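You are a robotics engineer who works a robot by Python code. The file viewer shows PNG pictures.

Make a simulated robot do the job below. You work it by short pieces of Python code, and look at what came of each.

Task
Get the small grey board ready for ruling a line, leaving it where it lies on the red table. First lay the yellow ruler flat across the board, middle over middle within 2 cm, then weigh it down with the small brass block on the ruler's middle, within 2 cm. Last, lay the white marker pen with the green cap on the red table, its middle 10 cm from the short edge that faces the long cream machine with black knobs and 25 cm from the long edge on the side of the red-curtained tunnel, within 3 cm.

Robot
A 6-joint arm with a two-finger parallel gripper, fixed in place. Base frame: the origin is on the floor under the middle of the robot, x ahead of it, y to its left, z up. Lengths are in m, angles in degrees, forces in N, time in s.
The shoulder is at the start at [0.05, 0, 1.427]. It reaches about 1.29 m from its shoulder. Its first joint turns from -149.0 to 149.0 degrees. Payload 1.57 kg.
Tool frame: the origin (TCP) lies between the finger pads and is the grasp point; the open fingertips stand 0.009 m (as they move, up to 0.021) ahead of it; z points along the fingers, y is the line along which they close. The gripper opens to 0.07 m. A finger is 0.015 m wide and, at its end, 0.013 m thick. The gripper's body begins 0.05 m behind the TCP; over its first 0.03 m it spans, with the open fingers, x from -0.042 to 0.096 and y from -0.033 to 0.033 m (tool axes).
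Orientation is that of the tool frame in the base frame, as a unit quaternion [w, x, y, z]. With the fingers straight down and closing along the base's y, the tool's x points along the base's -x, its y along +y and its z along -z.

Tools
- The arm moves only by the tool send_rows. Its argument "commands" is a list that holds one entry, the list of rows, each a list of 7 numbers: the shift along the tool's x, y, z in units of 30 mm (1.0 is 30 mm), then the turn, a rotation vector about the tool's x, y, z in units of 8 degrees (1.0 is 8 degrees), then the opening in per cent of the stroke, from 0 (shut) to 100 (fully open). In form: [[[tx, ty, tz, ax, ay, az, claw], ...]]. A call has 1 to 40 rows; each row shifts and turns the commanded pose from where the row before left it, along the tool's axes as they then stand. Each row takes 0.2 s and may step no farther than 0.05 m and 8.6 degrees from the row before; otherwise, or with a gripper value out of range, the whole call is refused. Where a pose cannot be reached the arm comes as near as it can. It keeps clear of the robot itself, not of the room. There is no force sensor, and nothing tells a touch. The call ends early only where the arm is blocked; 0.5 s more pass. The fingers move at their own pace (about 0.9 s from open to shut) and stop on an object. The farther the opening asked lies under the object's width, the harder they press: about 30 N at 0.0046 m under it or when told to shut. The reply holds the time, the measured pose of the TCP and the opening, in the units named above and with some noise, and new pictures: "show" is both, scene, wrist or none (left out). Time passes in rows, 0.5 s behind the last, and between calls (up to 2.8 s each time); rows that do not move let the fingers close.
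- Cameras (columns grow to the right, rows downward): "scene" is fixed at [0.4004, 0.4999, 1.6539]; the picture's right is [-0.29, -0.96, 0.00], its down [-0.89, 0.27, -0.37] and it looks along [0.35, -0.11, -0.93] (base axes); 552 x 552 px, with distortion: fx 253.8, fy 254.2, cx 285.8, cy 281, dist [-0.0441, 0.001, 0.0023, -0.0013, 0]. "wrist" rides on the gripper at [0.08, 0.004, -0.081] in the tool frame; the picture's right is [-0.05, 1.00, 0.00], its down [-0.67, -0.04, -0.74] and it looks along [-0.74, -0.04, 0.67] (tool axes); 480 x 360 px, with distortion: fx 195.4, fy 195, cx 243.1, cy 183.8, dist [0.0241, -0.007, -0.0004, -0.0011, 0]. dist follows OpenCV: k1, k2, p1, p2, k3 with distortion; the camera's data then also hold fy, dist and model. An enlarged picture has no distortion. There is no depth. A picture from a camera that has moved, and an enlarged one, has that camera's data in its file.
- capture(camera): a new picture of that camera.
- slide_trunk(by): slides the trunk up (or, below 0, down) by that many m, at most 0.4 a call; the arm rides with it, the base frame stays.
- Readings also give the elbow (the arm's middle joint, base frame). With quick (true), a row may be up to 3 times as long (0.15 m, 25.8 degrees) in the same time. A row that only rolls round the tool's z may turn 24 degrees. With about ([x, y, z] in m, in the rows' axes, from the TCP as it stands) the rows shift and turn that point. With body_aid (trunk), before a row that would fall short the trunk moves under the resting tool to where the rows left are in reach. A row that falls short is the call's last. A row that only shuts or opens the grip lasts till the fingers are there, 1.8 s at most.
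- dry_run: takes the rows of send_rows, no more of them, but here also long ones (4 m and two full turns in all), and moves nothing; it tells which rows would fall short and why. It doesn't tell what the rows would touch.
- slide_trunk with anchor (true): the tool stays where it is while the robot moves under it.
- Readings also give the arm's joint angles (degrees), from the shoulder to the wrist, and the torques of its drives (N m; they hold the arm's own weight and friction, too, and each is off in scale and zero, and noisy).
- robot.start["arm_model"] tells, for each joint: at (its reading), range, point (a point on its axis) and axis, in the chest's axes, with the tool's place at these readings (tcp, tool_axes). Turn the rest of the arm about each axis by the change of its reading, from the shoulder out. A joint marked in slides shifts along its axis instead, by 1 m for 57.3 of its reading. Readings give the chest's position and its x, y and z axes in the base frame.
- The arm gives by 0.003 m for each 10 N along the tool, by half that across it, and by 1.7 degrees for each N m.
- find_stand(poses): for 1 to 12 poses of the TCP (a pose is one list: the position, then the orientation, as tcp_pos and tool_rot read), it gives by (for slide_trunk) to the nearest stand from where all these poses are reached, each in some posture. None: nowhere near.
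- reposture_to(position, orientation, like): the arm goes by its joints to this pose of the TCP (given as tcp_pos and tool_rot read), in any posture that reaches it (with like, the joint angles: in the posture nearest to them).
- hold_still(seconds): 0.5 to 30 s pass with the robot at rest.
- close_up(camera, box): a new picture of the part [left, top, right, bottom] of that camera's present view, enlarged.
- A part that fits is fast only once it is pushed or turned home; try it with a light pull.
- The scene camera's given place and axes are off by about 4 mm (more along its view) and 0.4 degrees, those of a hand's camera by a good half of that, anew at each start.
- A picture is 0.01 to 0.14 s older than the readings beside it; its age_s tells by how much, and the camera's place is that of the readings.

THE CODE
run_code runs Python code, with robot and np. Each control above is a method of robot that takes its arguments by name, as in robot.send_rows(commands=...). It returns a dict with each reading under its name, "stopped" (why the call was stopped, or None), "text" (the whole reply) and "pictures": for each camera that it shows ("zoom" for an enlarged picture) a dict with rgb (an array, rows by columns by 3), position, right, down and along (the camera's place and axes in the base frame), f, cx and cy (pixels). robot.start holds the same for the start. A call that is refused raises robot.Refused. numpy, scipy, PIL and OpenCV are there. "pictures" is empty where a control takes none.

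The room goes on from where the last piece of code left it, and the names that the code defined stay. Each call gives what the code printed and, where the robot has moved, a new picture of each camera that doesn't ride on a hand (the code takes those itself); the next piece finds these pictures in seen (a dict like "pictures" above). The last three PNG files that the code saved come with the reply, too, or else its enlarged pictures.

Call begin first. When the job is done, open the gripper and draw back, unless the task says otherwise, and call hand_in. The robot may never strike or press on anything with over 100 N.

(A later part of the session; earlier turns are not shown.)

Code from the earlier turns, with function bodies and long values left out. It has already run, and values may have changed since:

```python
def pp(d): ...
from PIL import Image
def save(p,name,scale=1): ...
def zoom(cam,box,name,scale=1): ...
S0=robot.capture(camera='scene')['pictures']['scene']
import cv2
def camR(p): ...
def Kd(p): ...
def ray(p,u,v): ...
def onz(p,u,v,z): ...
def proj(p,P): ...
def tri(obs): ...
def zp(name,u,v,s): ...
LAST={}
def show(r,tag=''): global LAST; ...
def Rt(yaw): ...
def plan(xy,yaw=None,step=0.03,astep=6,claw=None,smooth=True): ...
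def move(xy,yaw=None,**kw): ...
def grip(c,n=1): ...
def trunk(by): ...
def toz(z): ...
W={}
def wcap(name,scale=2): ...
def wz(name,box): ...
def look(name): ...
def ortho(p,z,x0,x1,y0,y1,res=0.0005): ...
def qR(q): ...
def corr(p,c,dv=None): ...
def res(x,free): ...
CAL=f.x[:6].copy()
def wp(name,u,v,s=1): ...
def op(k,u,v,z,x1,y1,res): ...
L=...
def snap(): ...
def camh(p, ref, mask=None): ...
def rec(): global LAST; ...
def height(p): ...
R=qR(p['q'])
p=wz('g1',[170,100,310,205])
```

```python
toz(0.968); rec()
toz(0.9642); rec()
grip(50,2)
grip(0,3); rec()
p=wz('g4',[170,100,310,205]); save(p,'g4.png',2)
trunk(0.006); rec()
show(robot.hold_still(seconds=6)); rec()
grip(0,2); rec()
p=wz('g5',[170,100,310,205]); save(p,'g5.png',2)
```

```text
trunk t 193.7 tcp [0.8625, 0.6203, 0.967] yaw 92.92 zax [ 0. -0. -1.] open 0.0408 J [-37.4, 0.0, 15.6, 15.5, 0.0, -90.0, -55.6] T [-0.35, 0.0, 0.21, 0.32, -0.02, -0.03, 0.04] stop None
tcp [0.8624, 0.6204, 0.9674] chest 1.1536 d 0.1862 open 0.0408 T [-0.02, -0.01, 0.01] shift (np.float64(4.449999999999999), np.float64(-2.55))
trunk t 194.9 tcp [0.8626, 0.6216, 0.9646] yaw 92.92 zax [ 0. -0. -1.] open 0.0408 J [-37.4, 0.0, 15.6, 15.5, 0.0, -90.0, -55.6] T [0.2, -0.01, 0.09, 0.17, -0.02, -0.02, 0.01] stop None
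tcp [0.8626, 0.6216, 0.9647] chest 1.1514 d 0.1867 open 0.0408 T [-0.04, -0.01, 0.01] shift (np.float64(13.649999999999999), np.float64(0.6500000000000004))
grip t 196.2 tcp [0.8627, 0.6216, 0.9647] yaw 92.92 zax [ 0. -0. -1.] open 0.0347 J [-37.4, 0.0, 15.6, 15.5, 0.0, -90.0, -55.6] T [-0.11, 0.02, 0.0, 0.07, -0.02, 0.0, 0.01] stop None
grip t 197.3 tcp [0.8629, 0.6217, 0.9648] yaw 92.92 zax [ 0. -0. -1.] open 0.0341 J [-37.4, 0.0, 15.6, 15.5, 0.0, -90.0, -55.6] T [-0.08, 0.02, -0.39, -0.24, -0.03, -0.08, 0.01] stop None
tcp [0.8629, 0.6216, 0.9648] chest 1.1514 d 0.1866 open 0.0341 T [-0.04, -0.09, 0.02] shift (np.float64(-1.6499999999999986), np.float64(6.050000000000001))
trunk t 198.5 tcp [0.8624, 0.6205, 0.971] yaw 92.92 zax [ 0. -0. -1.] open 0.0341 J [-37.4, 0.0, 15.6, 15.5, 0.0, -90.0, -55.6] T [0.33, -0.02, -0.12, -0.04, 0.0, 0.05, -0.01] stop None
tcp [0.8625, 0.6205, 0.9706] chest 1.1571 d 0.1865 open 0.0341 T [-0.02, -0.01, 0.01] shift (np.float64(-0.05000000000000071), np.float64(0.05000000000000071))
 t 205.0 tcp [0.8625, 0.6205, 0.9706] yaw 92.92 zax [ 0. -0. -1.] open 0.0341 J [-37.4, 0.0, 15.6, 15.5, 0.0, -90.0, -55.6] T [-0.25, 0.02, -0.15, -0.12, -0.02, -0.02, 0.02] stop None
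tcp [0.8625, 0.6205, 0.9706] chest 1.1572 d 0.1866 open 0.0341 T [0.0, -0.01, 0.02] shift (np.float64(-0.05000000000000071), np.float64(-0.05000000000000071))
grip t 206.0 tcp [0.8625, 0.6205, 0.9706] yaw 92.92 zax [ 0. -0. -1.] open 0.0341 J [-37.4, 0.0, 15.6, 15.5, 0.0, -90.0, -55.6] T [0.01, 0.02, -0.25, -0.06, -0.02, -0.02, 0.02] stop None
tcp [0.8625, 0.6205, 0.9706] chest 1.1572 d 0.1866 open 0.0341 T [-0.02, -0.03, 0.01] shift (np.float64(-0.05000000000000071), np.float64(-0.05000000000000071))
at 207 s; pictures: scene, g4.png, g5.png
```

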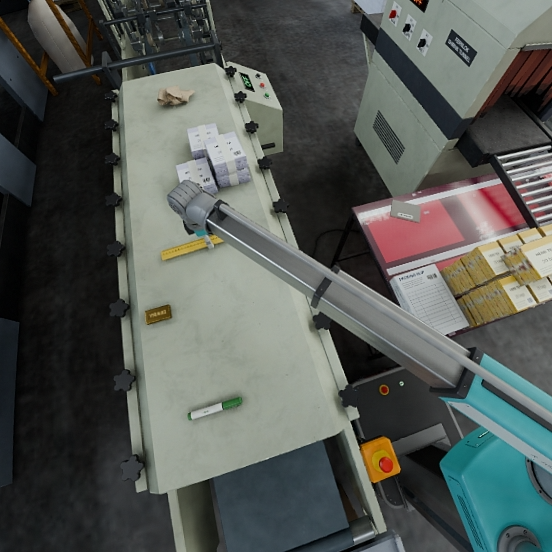

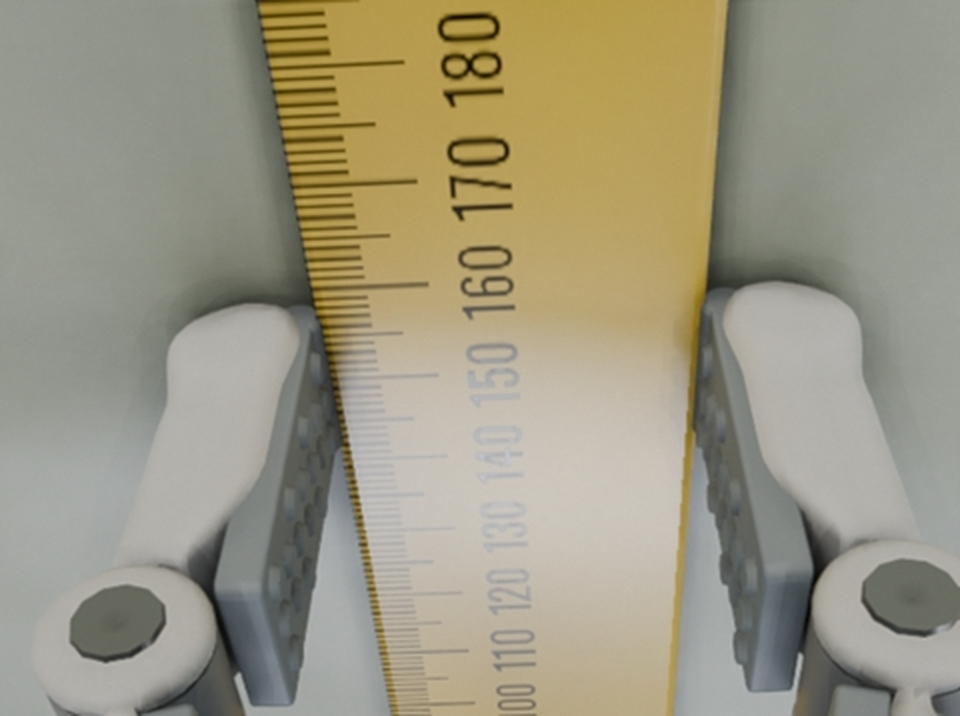

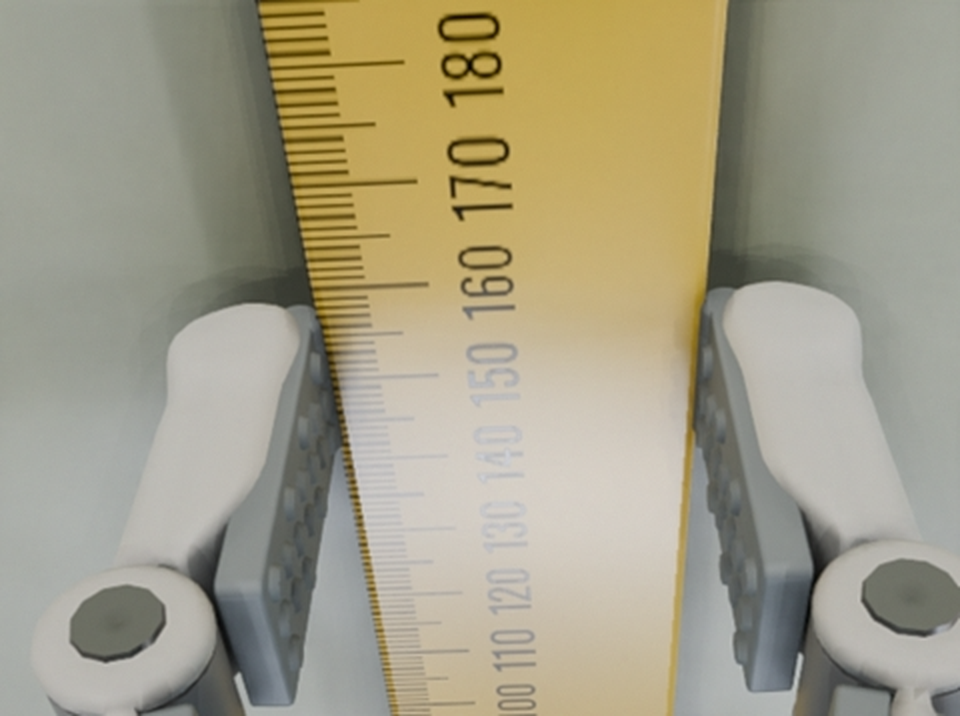

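```python
trunk(0.008); rec()
move([0.85,0.60],90,step=0.012); rec()
move([0.80,0.62],84,step=0.025); rec()
trunk(0.03); rec()
trunk(-0.03); rec()
move([0.83,0.59],92,step=0.025); rec()
p=wz('g5',[170,100,310,205]); save(p,'g5.png',2)
```

```text
trunk t 207.2 tcp [0.8627, 0.6215, 0.9787] yaw 92.92 zax [ 0. -0. -1.] open 0.0341 J [-37.4, 0.0, 15.6, 15.5, 0.0, -90.0, -55.6] T [0.02, 0.03, 0.32, 0.37, -0.03, 0.02, 0.01] stop None
tcp [0.8628, 0.6216, 0.9783] chest 1.1655 d 0.1872 open 0.0341 T [-0.02, -0.02, 0.01] shift (np.float64(-0.05000000000000071), np.float64(-0.05000000000000071))
move t 208.9 tcp [0.8486, 0.6004, 0.9783] yaw 90.32 zax [-0.0014 -0.0014 -1.    ] open 0.0341 J [-36.9, 0.0, 14.9, 14.8, 0.1, -90.0, -53.4] T [0.51, 0.03, -0.45, -0.29, -0.04, -0.12, -0.02] stop None
tcp [0.8486, 0.6002, 0.9784] chest 1.1659 d 0.1875 open 0.0341 T [0.0, 0.01, 0.01] shift (np.float64(0.05000000000000071), np.float64(0.05000000000000071))
move t 210.7 tcp [0.7989, 0.6202, 0.9793] yaw 84.00 zax [ 0.0013 -0.0015 -1.    ] open 0.0341 J [-39.6, 0.0, 14.1, 14.1, -0.1, -90.0, -44.4] T [-0.44, 0.02, -0.12, 0.02, 0.03, -0.05, 0.04] stop None
tcp [0.7989, 0.6203, 0.9793] chest 1.1659 d 0.1866 open 0.0341 T [-0.03, -0.03, 0.0] shift (np.float64(0.05000000000000071), np.float64(0.05000000000000071))
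trunk t 212.2 tcp [0.7985, 0.6194, 1.0083] yaw 84.09 zax [ 0.0013 -0.0015 -1.    ] open 0.0341 J [-39.6, 0.0, 14.1, 14.0, -0.1, -90.0, -44.4] T [-0.11, 0.02, -0.03, 0.21, -0.01, -0.06, 0.0] stop None
tcp [0.7984, 0.6193, 1.0083] chest 1.1955 d 0.1872 open 0.0341 T [-0.02, -0.01, 0.02] shift (np.float64(-0.05000000000000071), np.float64(-0.05000000000000071))
trunk t 213.7 tcp [0.7984, 0.6196, 0.9781] yaw 84.09 zax [ 0.0013 -0.0015 -1.    ] open 0.0341 J [-39.6, 0.0, 14.1, 14.1, -0.1, -90.0, -44.4] T [0.03, -0.01, -0.15, 0.22, -0.02, -0.01, 0.01] stop None
tcp [0.7985, 0.6197, 0.9781] chest 1.1647 d 0.1866 open 0.0341 T [-0.03, -0.02, 0.01] shift (np.float64(-0.05000000000000071), np.float64(-0.05000000000000071))
move t 215.3 tcp [0.8289, 0.5899, 0.9792] yaw 92.11 zax [-0.0028 -0.0001 -1.    ] open 0.0341 J [-37.1, 0.0, 14.3, 14.2, 0.0, -90.0, -55.0] T [0.21, -0.01, 0.21, -0.3, -0.04, -0.01, 0.05] stop None
tcp [0.8289, 0.5899, 0.9792] chest 1.165 d 0.1858 open 0.0341 T [-0.02, -0.01, 0.02] shift (np.float64(0.05000000000000071), np.float64(0.05000000000000071))
at 216 s; pictures: scene, g5.png
```

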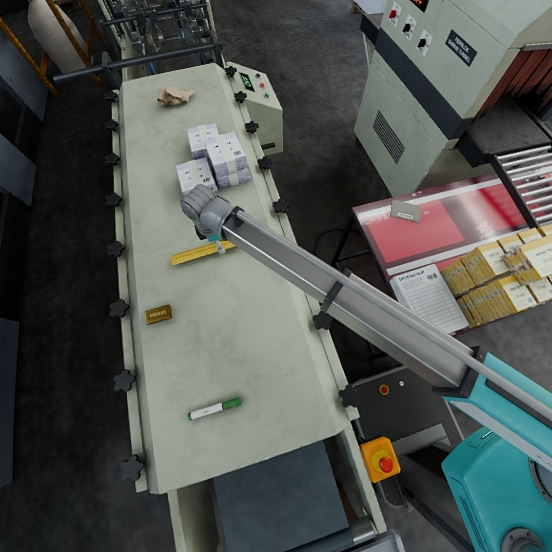

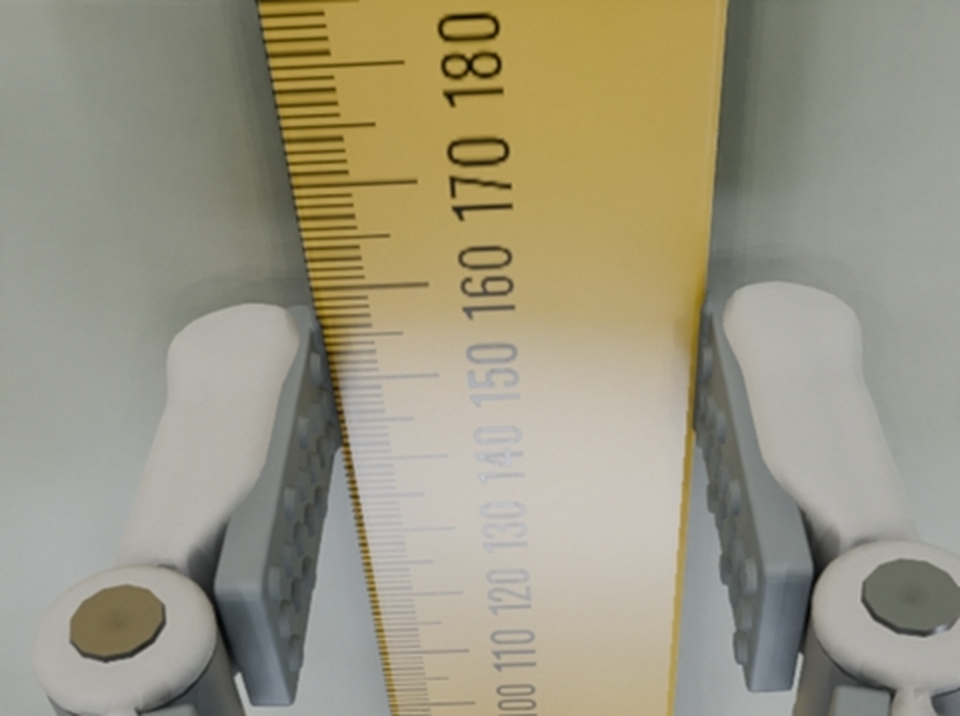

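```python
for z in (0.93,0.935,0.94):
    print(z,onz(*wp('t4',476,378,2),z),onz(*wp('t5',514,388,2),z),onz(*wp('t5',527,434,2),z),onz(*wp('t4',558,412,2),z))
ims=[]
for k in ('t4','t5','t2'):
    p=corr(W[k],CAL); im=ortho(p,0.936,0.45,0.66,-0.33,-0.15,0.0004).copy()
    for y in (-0.21,-0.22): cv2.line(im,(int((-0.15-y)/0.0004),0),(int((-0.15-y)/0.0004),600),(0,0,255),1)
    for x in (0.60,0.61): cv2.line(im,(0,int((0.66-x)/0.0004)),(600,int((0.66-x)/0.0004)),(255,0,0),1)
    ims.append(im)
Image.fromarray(np.hstack(ims)).save('o.png')
```

```text
0.93 [ 0.5699 -0.2167  0.93  ] [ 0.5966 -0.226   0.93  ] [ 0.5965 -0.3086  0.93  ] [ 0.5351 -0.3081  0.93  ]
0.935 [ 0.5757 -0.2156  0.935 ] [ 0.5974 -0.2199  0.935 ] [ 0.5973 -0.3006  0.935 ] [ 0.5416 -0.3051  0.935 ]
0.94 [ 0.5815 -0.2146  0.94  ] [ 0.5983 -0.2137  0.94  ] [ 0.5982 -0.2926  0.94  ] [ 0.5482 -0.3021  0.94  ]
at 216 s; pictures: o.png
```

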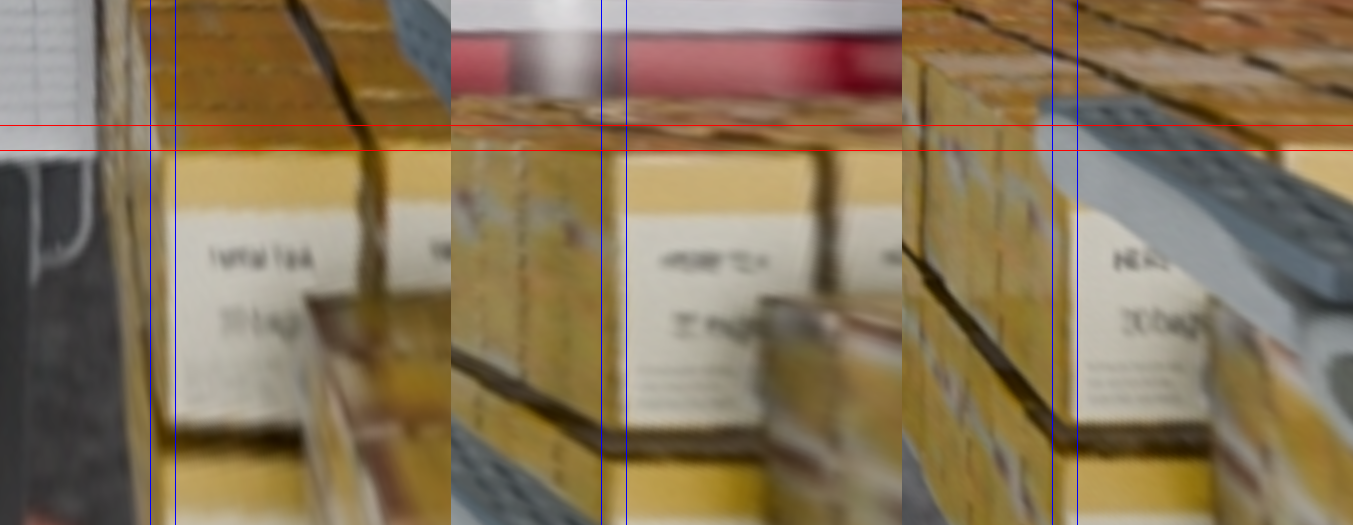

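```python
def chk(lo=0.033):
    rec(); assert LAST['opening']>lo,'lost'
trunk(0.025); trunk(0.025); chk()
move([0.85,0.50],88,step=0.02); chk()
move([0.86,-0.12],62,step=0.026); chk()
move([0.9488,-0.2520],58.1,step=0.02); chk()
wcap('c1')
```

```text
trunk t 216.8 tcp [0.8303, 0.591, 1.0037] yaw 92.11 zax [-0.0028 -0.0001 -1.    ] open 0.0341 J [-37.1, 0.0, 14.3, 14.2, 0.0, -90.0, -55.0] T [0.04, 0.0, 0.02, -0.12, -0.02, -0.01, 0.01] stop None
trunk t 217.7 tcp [0.8305, 0.5905, 1.0281] yaw 92.11 zax [-0.0028 -0.0001 -1.    ] open 0.0341 J [-37.1, 0.0, 14.3, 14.2, 0.1, -90.0, -55.0] T [0.12, 0.0, 0.11, -0.25, 0.0, -0.03, 0.01] stop None
tcp [0.8304, 0.5905, 1.0281] chest 1.2155 d 0.1874 open 0.0341 T [-0.02, -0.02, 0.01] shift (np.float64(-0.05000000000000071), np.float64(-0.05000000000000071))
move t 220.2 tcp [0.8487, 0.4996, 1.0295] yaw 88.05 zax [-0.0028  0.0029 -1.    ] open 0.0341 J [-32.0, 0.0, 13.3, 13.2, 0.2, -90.0, -56.0] T [0.02, 0.0, -0.27, 0.32, 0.03, -0.01, 0.03] stop None
tcp [0.8488, 0.4995, 1.0295] chest 1.2155 d 0.1860 open 0.0341 T [-0.01, -0.01, 0.01] shift (np.float64(-0.05000000000000071), np.float64(-0.05000000000000071))
move t 228.0 tcp [0.8612, -0.1188, 1.029] yaw 62.42 zax [ 0.  0. -1.] open 0.0341 J [8.4, 0.0, 9.8, 9.7, 0.0, -90.0, -70.8] T [0.02, -0.01, -0.13, -0.13, -0.03, 0.05, 0.01] stop None
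tcp [0.8613, -0.1186, 1.0289] chest 1.2155 d 0.1866 open 0.0341 T [-0.03, -0.01, 0.01] shift (np.float64(0.05000000000000071), np.float64(-0.05000000000000071))
move t 231.4 tcp [0.9499, -0.2498, 1.029] yaw 58.25 zax [-0.0015 -0.0054 -1.    ] open 0.0341 J [15.5, 0.0, 13.0, 13.0, -0.3, -89.9, -73.7] T [-0.26, 0.04, -0.28, -0.17, -0.04, 0.07, 0.0] stop None
tcp [0.9499, -0.2497, 1.029] chest 1.2155 d 0.1865 open 0.0341 T [-0.04, -0.03, 0.01] shift (np.float64(-0.05000000000000071), np.float64(-0.05000000000000071))
at 232 s; pictures: scene, c1.png
```

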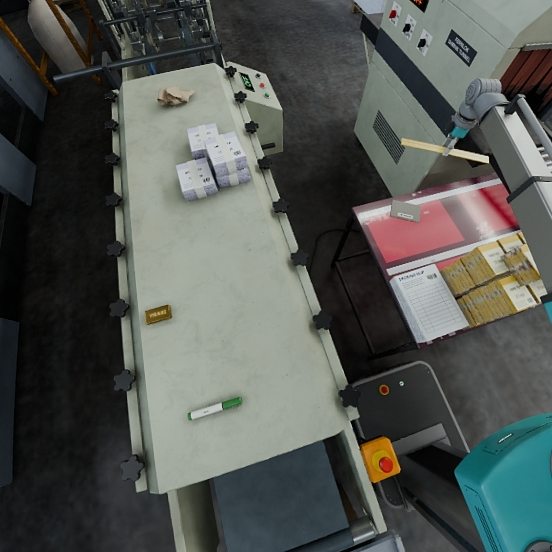

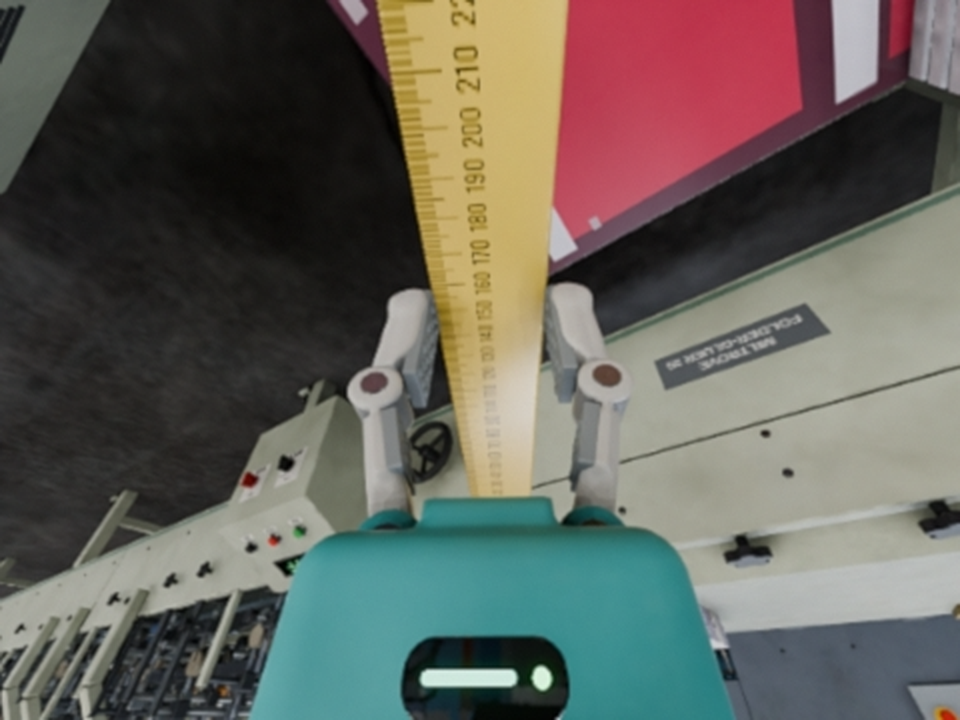

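```python
for i in range(4): trunk(-0.05)
chk()
zoom('scene',[380,180,552,352],'z5',1.6)
wcap('c2')
```

```text
trunk t 233.1 tcp [0.9497, -0.2503, 0.9797] yaw 58.25 zax [-0.0015 -0.0054 -1.    ] open 0.0341 J [15.5, 0.0, 13.0, 13.0, -0.3, -89.9, -73.7] T [-0.28, 0.05, -0.01, 0.11, -0.04, 0.0, 0.0] stop None
trunk t 234.3 tcp [0.9492, -0.2508, 0.9279] yaw 58.25 zax [-0.0015 -0.0054 -1.    ] open 0.0341 J [15.5, 0.0, 13.0, 13.0, -0.3, -89.9, -73.7] T [-0.33, 0.0, 0.01, 0.19, -0.03, 0.06, 0.01] stop None
trunk t 235.5 tcp [0.9506, -0.2502, 0.8796] yaw 58.25 zax [-0.0015 -0.0054 -1.    ] open 0.0341 J [15.5, 0.0, 13.0, 13.0, -0.2, -89.9, -73.7] T [-0.15, 0.02, -0.01, 0.12, -0.04, 0.01, 0.02] stop None
trunk t 236.5 tcp [0.9495, -0.2508, 0.8278] yaw 58.25 zax [-0.0015 -0.0054 -1.    ] open 0.0341 J [15.5, 0.0, 13.0, 13.0, -0.2, -89.9, -73.7] T [0.06, 0.03, -0.09, 0.08, -0.06, -0.12, 0.01] stop None
tcp [0.9502, -0.25, 0.8292] chest 1.0144 d 0.1852 open 0.0341 T [-0.03, 0.01, 0.01] shift (np.float64(-0.05000000000000071), np.float64(-0.05000000000000071))
at 237 s; pictures: scene, z5.png, c2.png
```

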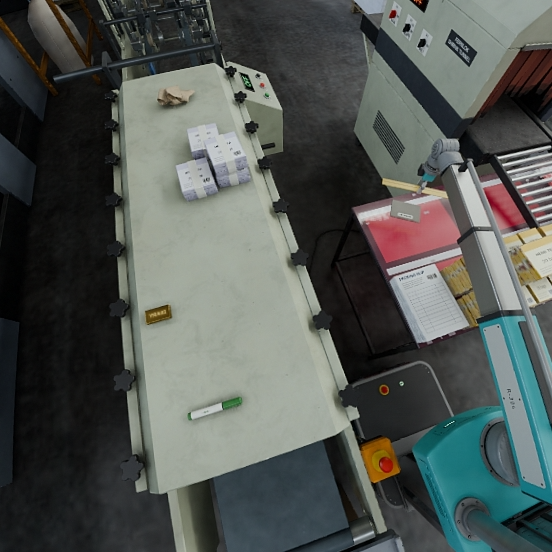

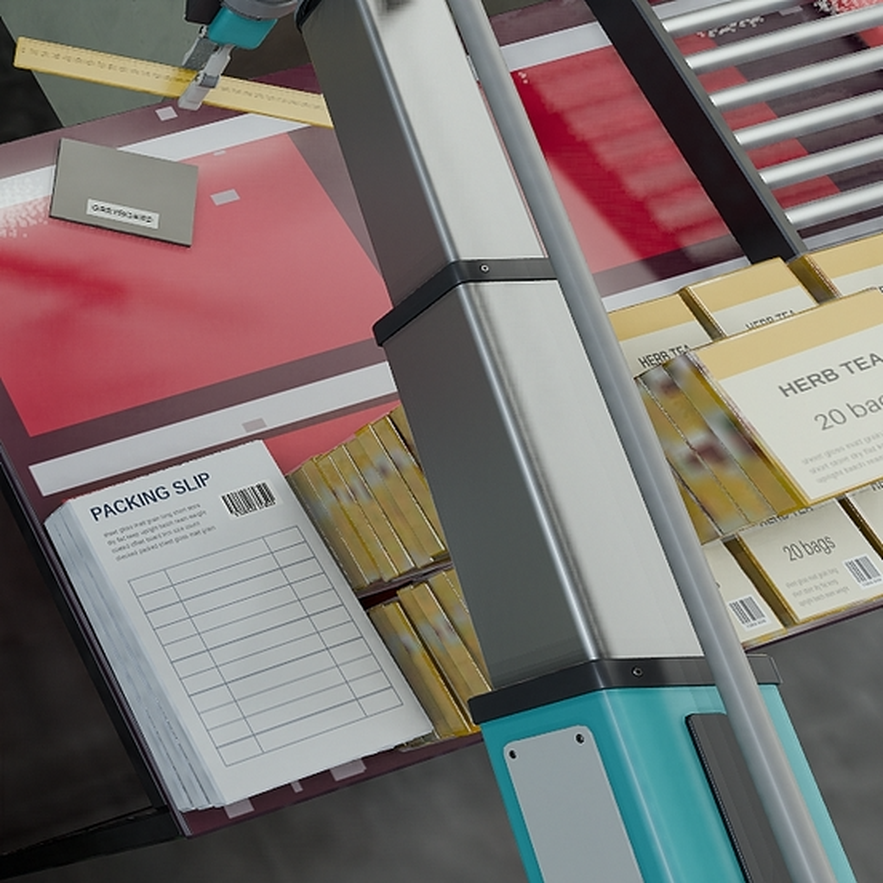

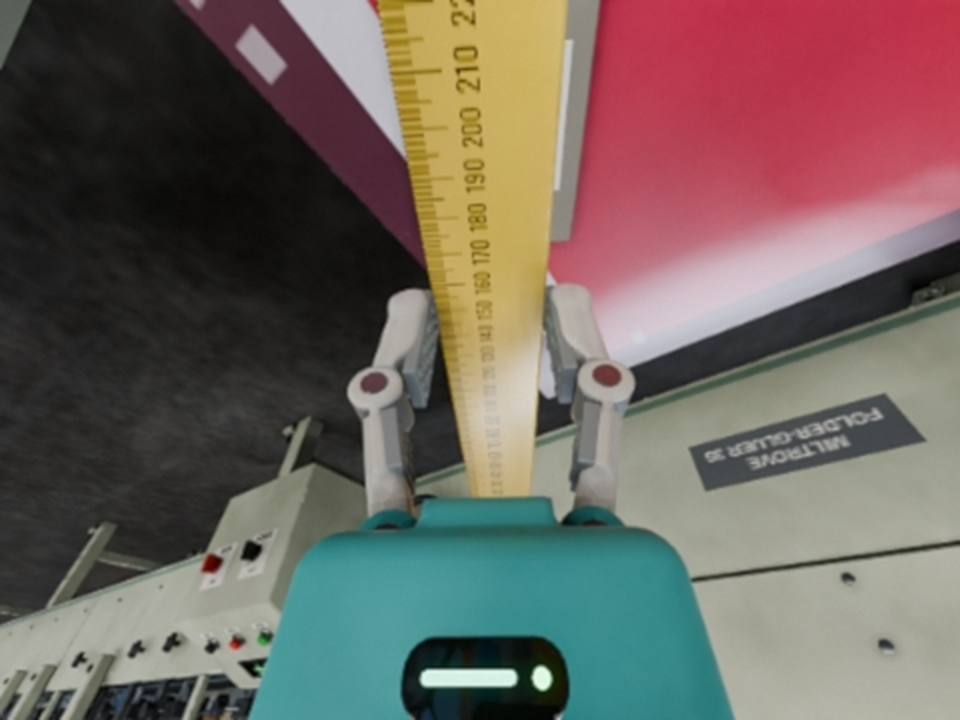

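```python
print(onz(S0,413,445,0.88),onz(S0,400,465,0.93))
def down(by,n):
    for i in range(n):
        y0=LAST['tcp_pos'][1]; z0=LAST['tcp_pos'][2]
        r=robot.slide_trunk(by=-by); globals()['LAST']=r
        print(r['tcp_pos'],'d %.4f'%(r['chest position'][2]-r['tcp_pos'][2]),r['opening'],r['joint torques'],r['stopped'])
        if r['stopped'] or abs(r['joint torques'][0])>1.5 or abs(r['tcp_pos'][1]-y0)>0.003 or r['chest position'][2]-r['tcp_pos'][2]<0.183: raise Exception('check')
down(0.01,8)
down(0.02,2)
chk()
zoom('scene',[380,180,552,352],'z5',1.6)
wcap('c2')
```

```text
[0.1447 0.2207 0.88  ] [0.132  0.2883 0.93  ]
[0.9509, -0.252, 0.8182] d 0.1869 0.0341 [-0.29, 0.02, 0.05, 0.21, -0.09, -0.03, 0.03] None
[0.9513, -0.2508, 0.8083] d 0.1870 0.0341 [-0.23, 0.03, -0.16, -0.1, -0.04, 0.02, 0.02] None
[0.9507, -0.2493, 0.7992] d 0.1854 0.0341 [-0.27, 0.01, -0.29, -0.18, -0.04, 0.0, 0.03] None
[0.9506, -0.2498, 0.7898] d 0.1858 0.0341 [-0.46, 0.0, 0.03, 0.1, -0.04, 0.01, 0.02] None
[0.9501, -0.2508, 0.7789] d 0.1868 0.0341 [-0.3, 0.04, 0.12, 0.23, -0.06, -0.03, 0.05] None
[0.95, -0.2503, 0.769] d 0.1875 0.0341 [-0.29, 0.0, -0.28, -0.17, -0.04, 0.0, 0.01] None
[0.9513, -0.2499, 0.7582] d 0.1878 0.0341 [-0.37, 0.02, -0.19, 0.22, -0.05, 0.0, 0.01] None
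[0.9513, -0.2519, 0.7486] d 0.1867 0.0341 [-0.24, 0.02, -0.18, -0.19, -0.04, 0.0, 0.02] None
[0.9508, -0.2509, 0.7271] d 0.1866 0.0341 [0.22, 0.0, -0.1, 0.13, -0.04, -0.03, 0.01] None
[0.95, -0.252, 0.7099] d 0.1855 0.0341 [-0.32, 0.05, -0.18, -0.07, -0.03, 0.0, 0.01] None
tcp [0.95, -0.2519, 0.7099] chest 0.8954 d 0.1855 open 0.0341 T [-0.03, 0.02, 0.02] shift (np.float64(-0.05000000000000071), np.float64(-0.05000000000000071))
at 246 s; pictures: scene, z5.png, c2.png
```

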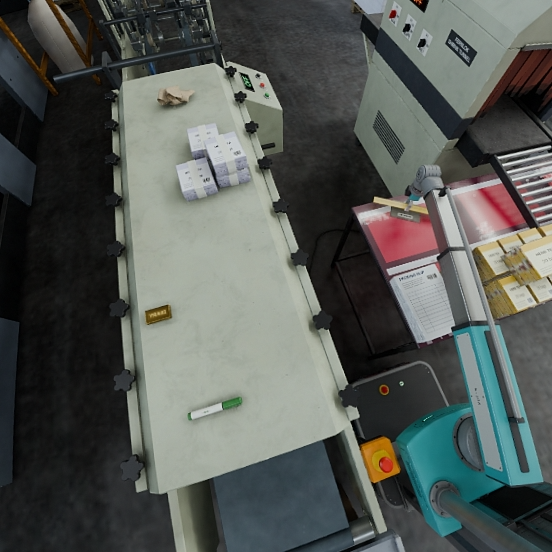

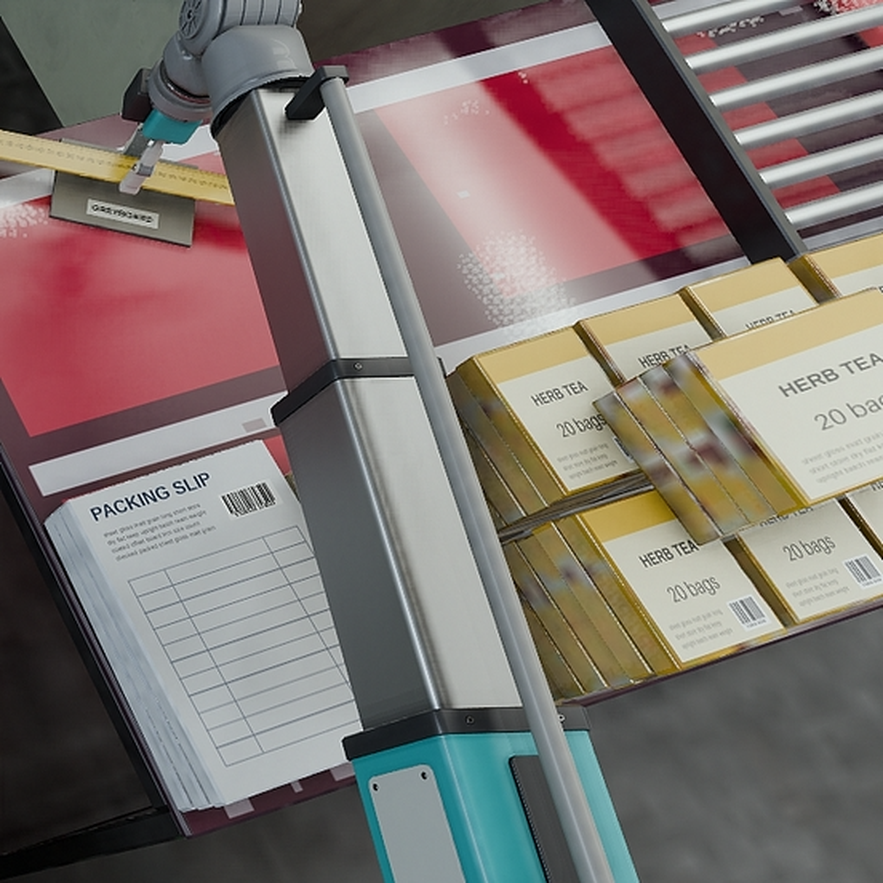

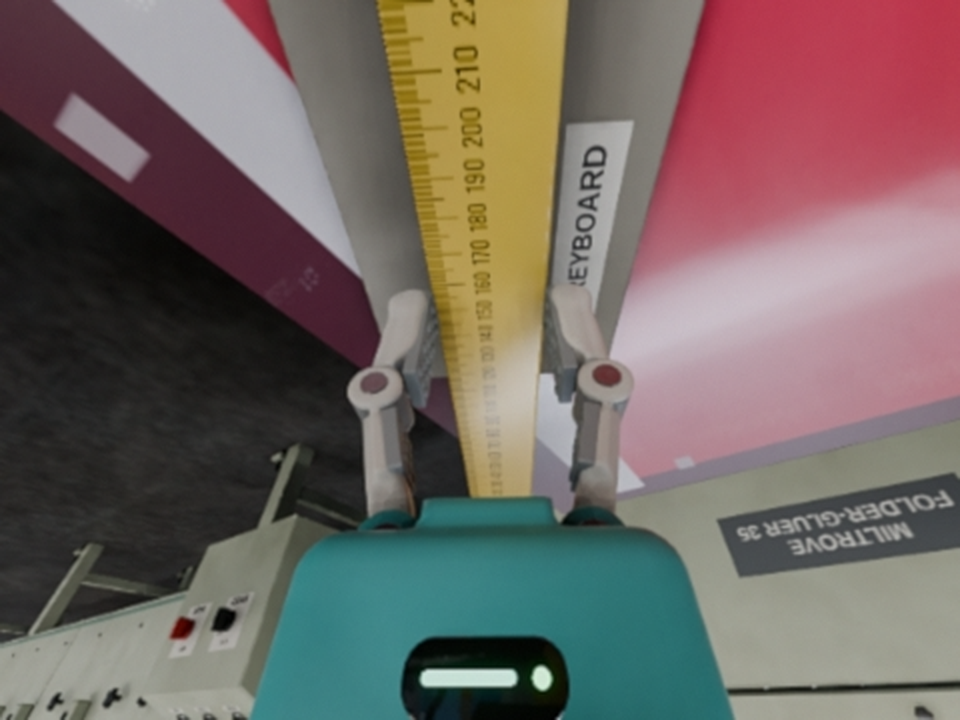

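```python
for n,uv in {'l2':(566,124),'l3':(633,121.5)}.items():
    o=[op(k,u[0]-500*i,u[1],0.67,1.06,-0.13,0.0005) for i,(k,u) in enumerate(zip(['t6C','t7C','t8C'],L[n]))]
    print(n,*tri(o+[wp('c2',*uv,2)]))
p=corr(W['c2'],CAL); R=qR(p['q'])
for z in (0.666,0.668,0.670):
    e=[R.T@(onz(*wp('c2',*uv,2),z)-p['tcp']) for uv in [(270,5),(377,325),(703,5),(617,335),(435,377),(550,374)]]
    print(z,np.array(e)[:,:2].round(4).tolist())
```

```text
l2 [ 0.9091 -0.2746  0.6681] [0.0012, 0.0013, 0.0004, 0.0008]
l3 [ 0.8939 -0.2653  0.6687] [0.0014, 0.0013, 0.0003, 0.001]
0.666 [[0.0671, -0.0485], [-0.032, -0.05], [0.0619, 0.0522], [-0.043, 0.0528], [-0.0668, -0.0306], [-0.0674, 0.0255]]
0.668 [[0.0673, -0.0477], [-0.0302, -0.0492], [0.0621, 0.0514], [-0.0411, 0.052], [-0.0645, -0.03], [-0.0651, 0.0251]]
0.67 [[0.0674, -0.0469], [-0.0285, -0.0483], [0.0624, 0.0506], [-0.0391, 0.0512], [-0.0622, -0.0295], [-0.0628, 0.0247]]
at 246 s; pictures: none, as the robot has not moved
```

```python
prev={}
def track(box=[262,50,342,150],key='a'):
    r=robot.hold_still(seconds=0.5); globals()['LAST']=r
    p=wz('tr',box); g=cv2.cvtColor(p['rgb'],cv2.COLOR_RGB2GRAY).astype(np.float32)
    sh=None
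    if key in prev:
        g0=prev[key]; h,w=g.shape
        t=g0[h//2-70:h//2+70,w//2-20:w//2+90]; m=cv2.matchTemplate(g[h//2-110:h//2+110,w//2-50:w//2+120],t,cv2.TM_CCOEFF_NORMED)
        m=cv2.resize(m,None,fx=10,fy=10,interpolation=cv2.INTER_CUBIC); j=np.unravel_index(m.argmax(),m.shape); sh=(round(float((j[0]+.5)/10-.5-40),1),round(float((j[1]+.5)/10-.5-30),1))
    prev[key]=g
    print('tcp',r['tcp_pos'],'chest',r['chest position'][2],'d %.4f'%(r['chest position'][2]-r['tcp_pos'][2]),'open',r['opening'],'T',r['joint torques'],'shift',sh)
    return p
toz(0.693); track()
for i in range(4):
    robot.slide_trunk(by=-0.002); p=track()
    if abs(LAST['joint torques'][5]+0.01)>0.07: break
save(p,'tr.png',1.5)
p=wz('g5',[170,100,310,205]); save(p,'g5.png',2)
```

```text
trunk t 246.4 tcp [0.9507, -0.2505, 0.6921] yaw 58.25 zax [-0.0015 -0.0054 -1.    ] open 0.0341 J [15.5, 0.0, 13.0, 13.0, -0.2, -89.9, -73.7] T [-0.1, 0.0, -0.3, 0.19, -0.03, 0.01, 0.01] stop None
tcp [0.9508, -0.2505, 0.6921] chest 0.8778 d 0.1857 open 0.0341 T [0.0, 0.02, -0.38, 0.29, -0.05, -0.01, 0.01] shift None
tcp [0.9506, -0.2511, 0.6894] chest 0.8762 d 0.1868 open 0.0341 T [0.09, 0.0, -0.31, 0.25, -0.02, -0.02, 0.02] shift (5.6, 3.5)
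tcp [0.9514, -0.2512, 0.6875] chest 0.8754 d 0.1879 open 0.0341 T [0.01, 0.0, -0.31, 0.06, -0.04, -0.01, 0.02] shift (5.6, 3.8)
tcp [0.9504, -0.2514, 0.6863] chest 0.8722 d 0.1859 open 0.0341 T [0.01, 0.0, -0.03, 0.11, -0.01, 0.01, 0.01] shift (5.8, 3.6)
tcp [0.9499, -0.2498, 0.6831] chest 0.8705 d 0.1874 open 0.0341 T [-0.07, -0.02, -1.07, -0.83, -0.02, -0.14, 0.01] shift (5.0, -4.8)
at 252 s; pictures: scene, tr.png, g5.png
```

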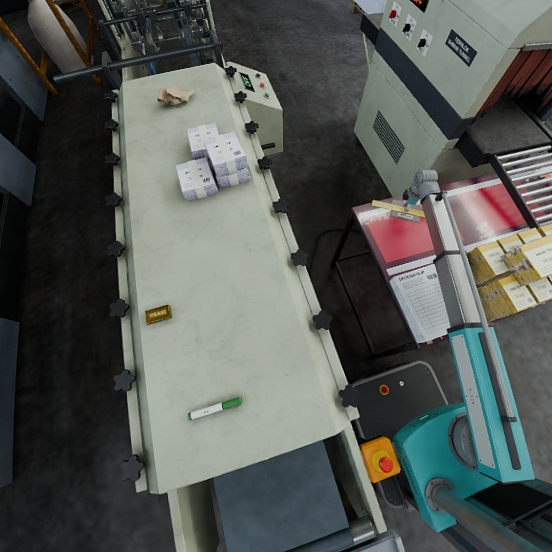

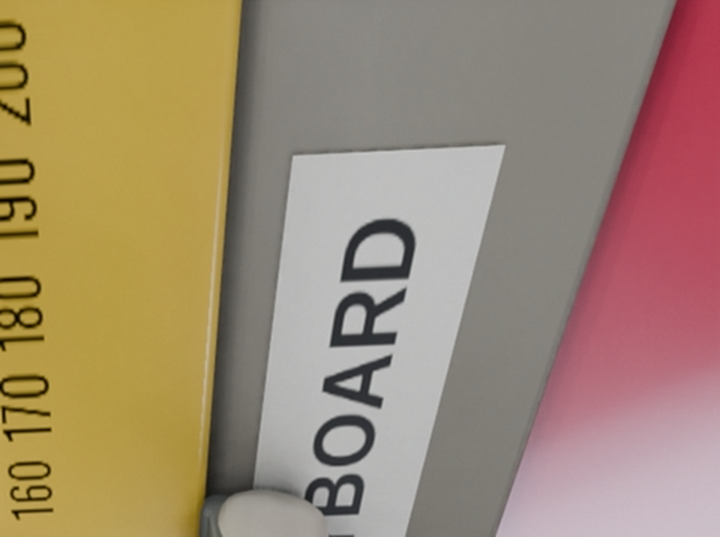

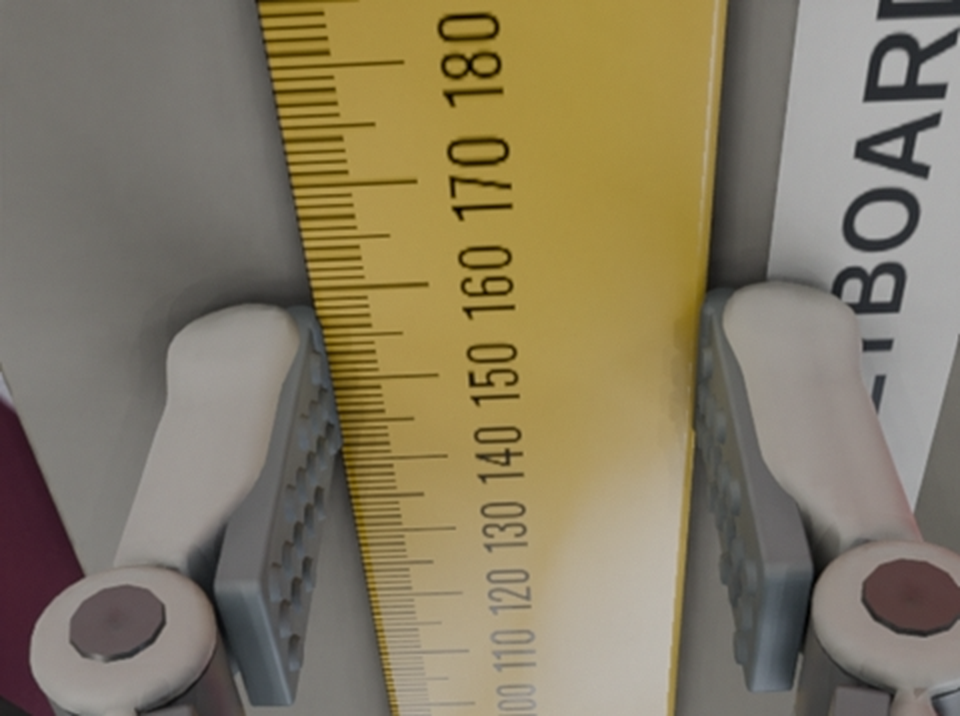

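```python
grip(65,2)
trunk(0.02)
grip(100,1)
wcap('d1',0)
trunk(0.06); look('d2')
trunk(0.15); look('d3')
Image.fromarray(np.hstack([ortho(corr(W[k],CAL),0.669,0.82,1.08,-0.42,-0.09,0.0005) for k in ['d2','d3']])).save('o.png')
save(W['d1'],'d1.png',2)
zoom('scene',[360,170,452,262],'z6',1.6)
```

```text
grip t 252.6 tcp [0.9507, -0.2509, 0.6828] yaw 58.15 zax [ 0.  0. -1.] open 0.0454 J [15.5, 0.0, 13.0, 13.0, 0.0, -90.0, -73.7] T [-0.17, 0.0, 0.25, 0.35, -0.03, 0.02, 0.01] stop None
trunk t 253.5 tcp [0.9504, -0.2507, 0.7046] yaw 58.15 zax [ 0.  0. -1.] open 0.0454 J [15.6, 0.0, 13.0, 13.0, 0.0, -90.0, -73.8] T [-0.32, 0.01, -0.13, -0.14, -0.04, 0.0, 0.03] stop None
grip t 254.3 tcp [0.9505, -0.2507, 0.7046] yaw 58.15 zax [ 0.  0. -1.] open 0.0702 J [15.6, 0.0, 13.0, 13.0, 0.0, -90.0, -73.7] T [0.13, 0.03, -0.15, 0.12, -0.04, -0.01, 0.01] stop None
trunk t 255.6 tcp [0.9508, -0.2522, 0.7642] yaw 58.15 zax [ 0.  0. -1.] open 0.0702 J [15.6, 0.0, 13.1, 13.0, 0.0, -90.0, -73.7] T [-0.07, 0.02, -0.16, -0.09, -0.01, -0.01, 0.01] stop None
d2 t 256.1 tcp [0.9508, -0.2522, 0.7642] yaw 58.15 zax [ 0.  0. -1.] open 0.0702 J [15.6, 0.0, 13.1, 13.0, 0.0, -90.0, -73.7] T [0.05, -0.05, 0.0, 0.3, -0.02, -0.02, 0.02] stop None
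trunk t 258.3 tcp [0.9498, -0.251, 0.9128] yaw 58.15 zax [ 0.  0. -1.] open 0.0702 J [15.5, 0.0, 13.0, 13.0, 0.0, -90.0, -73.7] T [-0.06, 0.05, -0.26, 0.19, -0.02, -0.01, 0.01] stop None
d3 t 258.8 tcp [0.9498, -0.251, 0.9127] yaw 58.15 zax [ 0.  0. -1.] open 0.0702 J [15.5, 0.0, 13.0, 13.0, 0.0, -90.0, -73.7] T [0.05, -0.01, -0.29, 0.23, -0.02, 0.0, 0.01] stop None
at 259 s; pictures: scene, o.png, d1.png, z6.png
```

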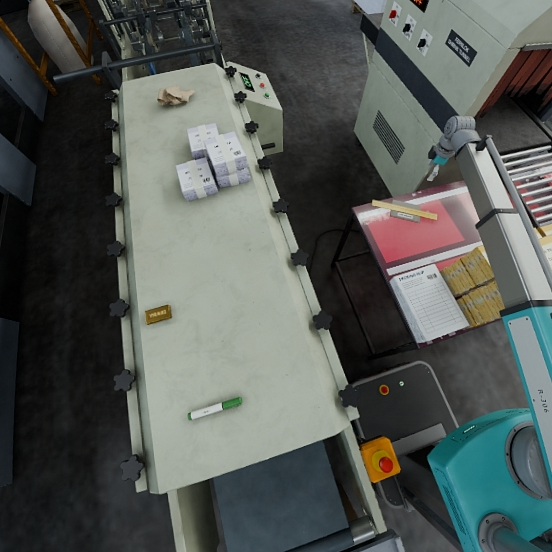

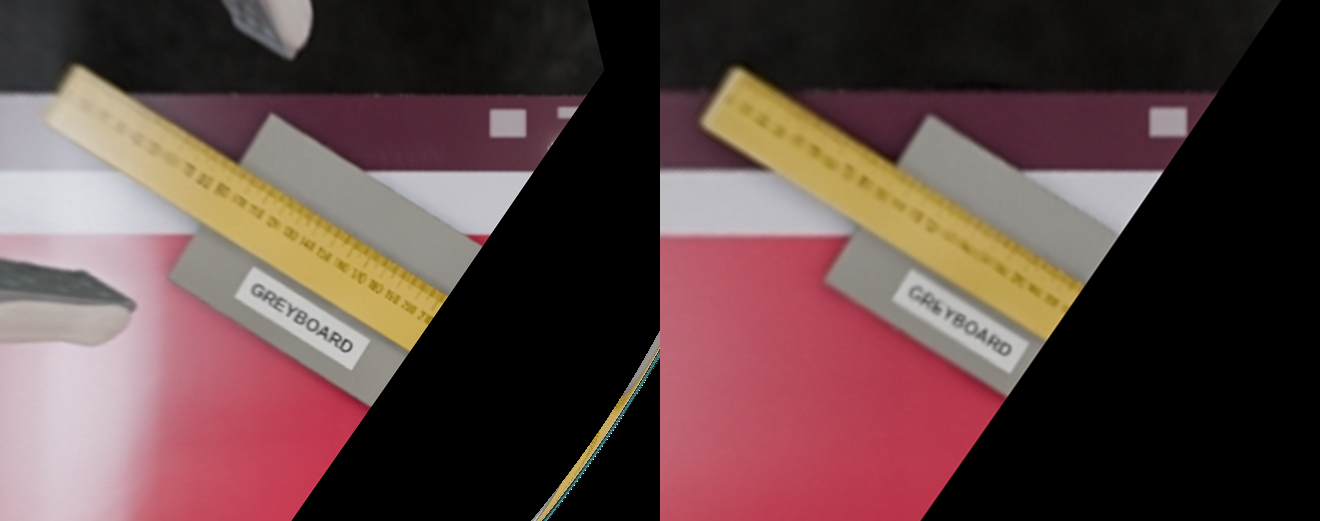

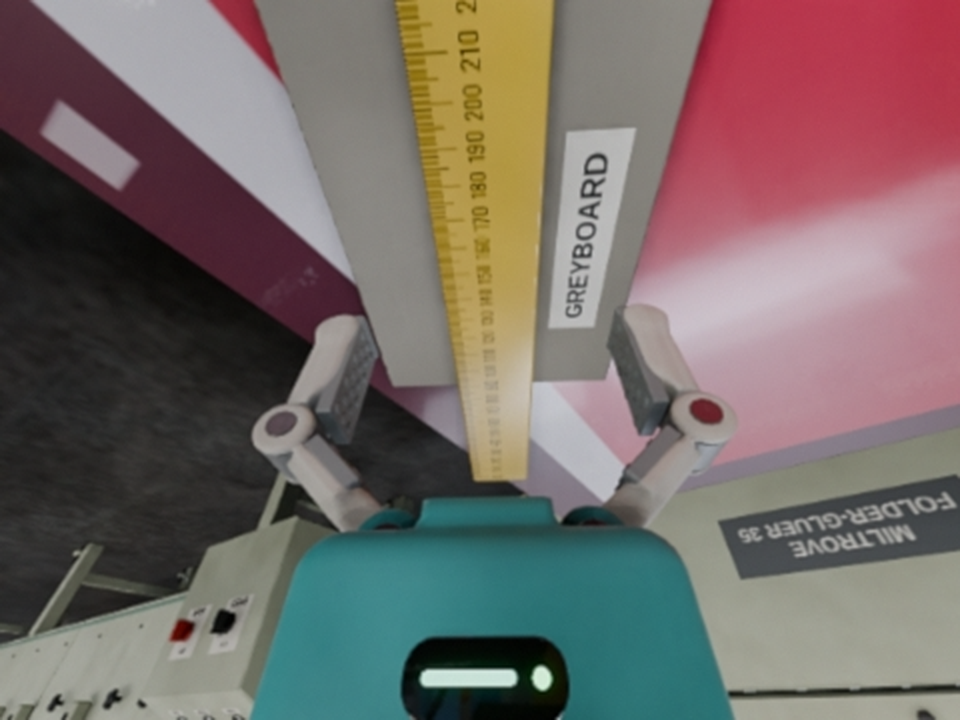

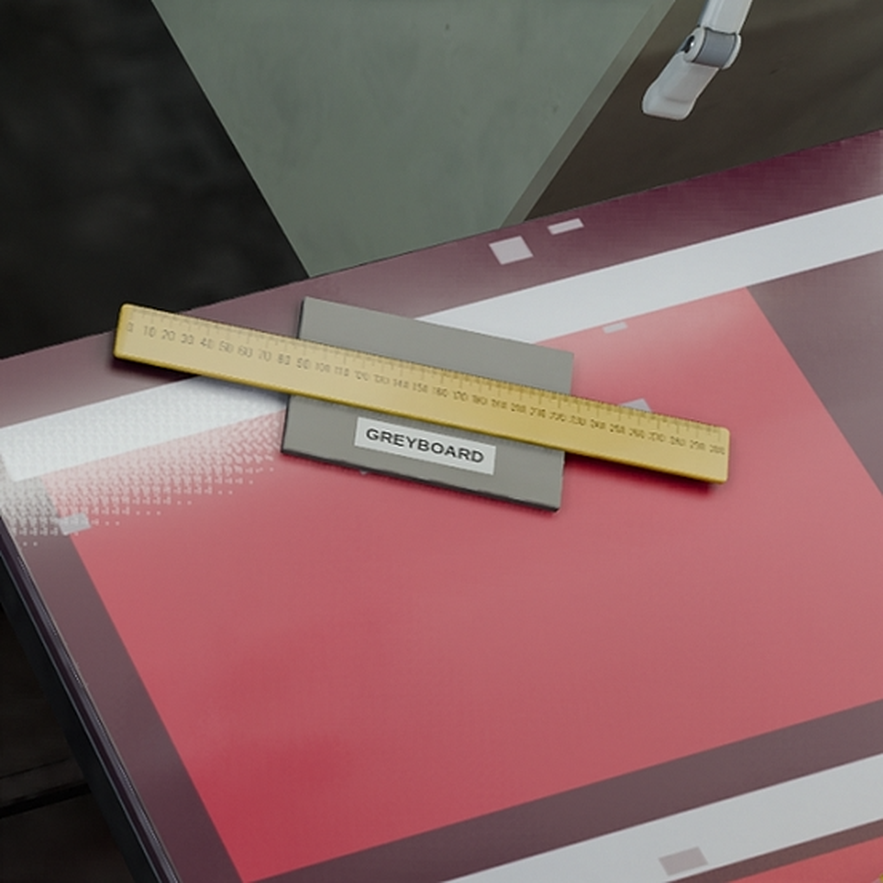

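```python
toz(1.06)
move([0.80,0.35],75)
move([0.6718,0.8065],90)
grip(80,2)
toz(0.99)
show(robot.hold_still(seconds=0.5))
p=wz('g1',[160,80,320,200]); save(p,'g1.png',2)
Image.fromarray(ortho(corr(W['g1'],CAL),0.957,0.62,0.72,0.75,0.87,0.00015)).save('o.png')
```

```text
trunk t 261.0 tcp [0.9511, -0.2512, 1.0622] yaw 58.15 zax [ 0.  0. -1.] open 0.0702 J [15.6, 0.0, 13.1, 13.0, 0.0, -90.0, -73.7] T [-0.02, 0.02, 0.18, 0.16, -0.02, -0.03, 0.01] stop None
move t 267.7 tcp [0.8014, 0.3502, 1.062] yaw 75.05 zax [ 0.  0. -1.] open 0.0702 J [-25.0, 0.0, 10.0, 10.0, 0.0, -90.0, -50.0] T [-0.06, 0.03, 0.17, 0.14, 0.03, -0.02, 0.02] stop None
move t 272.8 tcp [0.6695, 0.8074, 1.0616] yaw 90.00 zax [-0.0028  0.     -1.    ] open 0.0702 J [-52.5, 0.0, 15.4, 15.4, 0.0, -90.1, -37.5] T [0.36, 0.0, -0.11, -0.1, 0.01, 0.04, 0.02] stop None
grip t 273.8 tcp [0.6697, 0.8074, 1.0616] yaw 90.00 zax [-0.0028  0.     -1.    ] open 0.0558 J [-52.5, 0.0, 15.4, 15.4, 0.0, -90.1, -37.5] T [0.24, 0.02, -0.08, -0.22, -0.01, -0.02, 0.0] stop None
trunk t 275.2 tcp [0.6695, 0.8069, 0.99] yaw 90.00 zax [-0.0028  0.     -1.    ] open 0.0558 J [-52.5, 0.0, 15.4, 15.4, 0.0, -90.1, -37.5] T [0.21, 0.01, -0.49, -0.34, -0.02, -0.03, 0.0] stop None
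 t 275.7 tcp [0.6695, 0.8067, 0.9899] yaw 90.00 zax [-0.0028  0.     -1.    ] open 0.0558 J [-52.5, 0.0, 15.4, 15.4, 0.0, -90.1, -37.5] T [0.01, -0.01, -0.11, -0.01, -0.01, -0.02, 0.02] stop None
at 276 s; pictures: scene, g1.png, o.png
```

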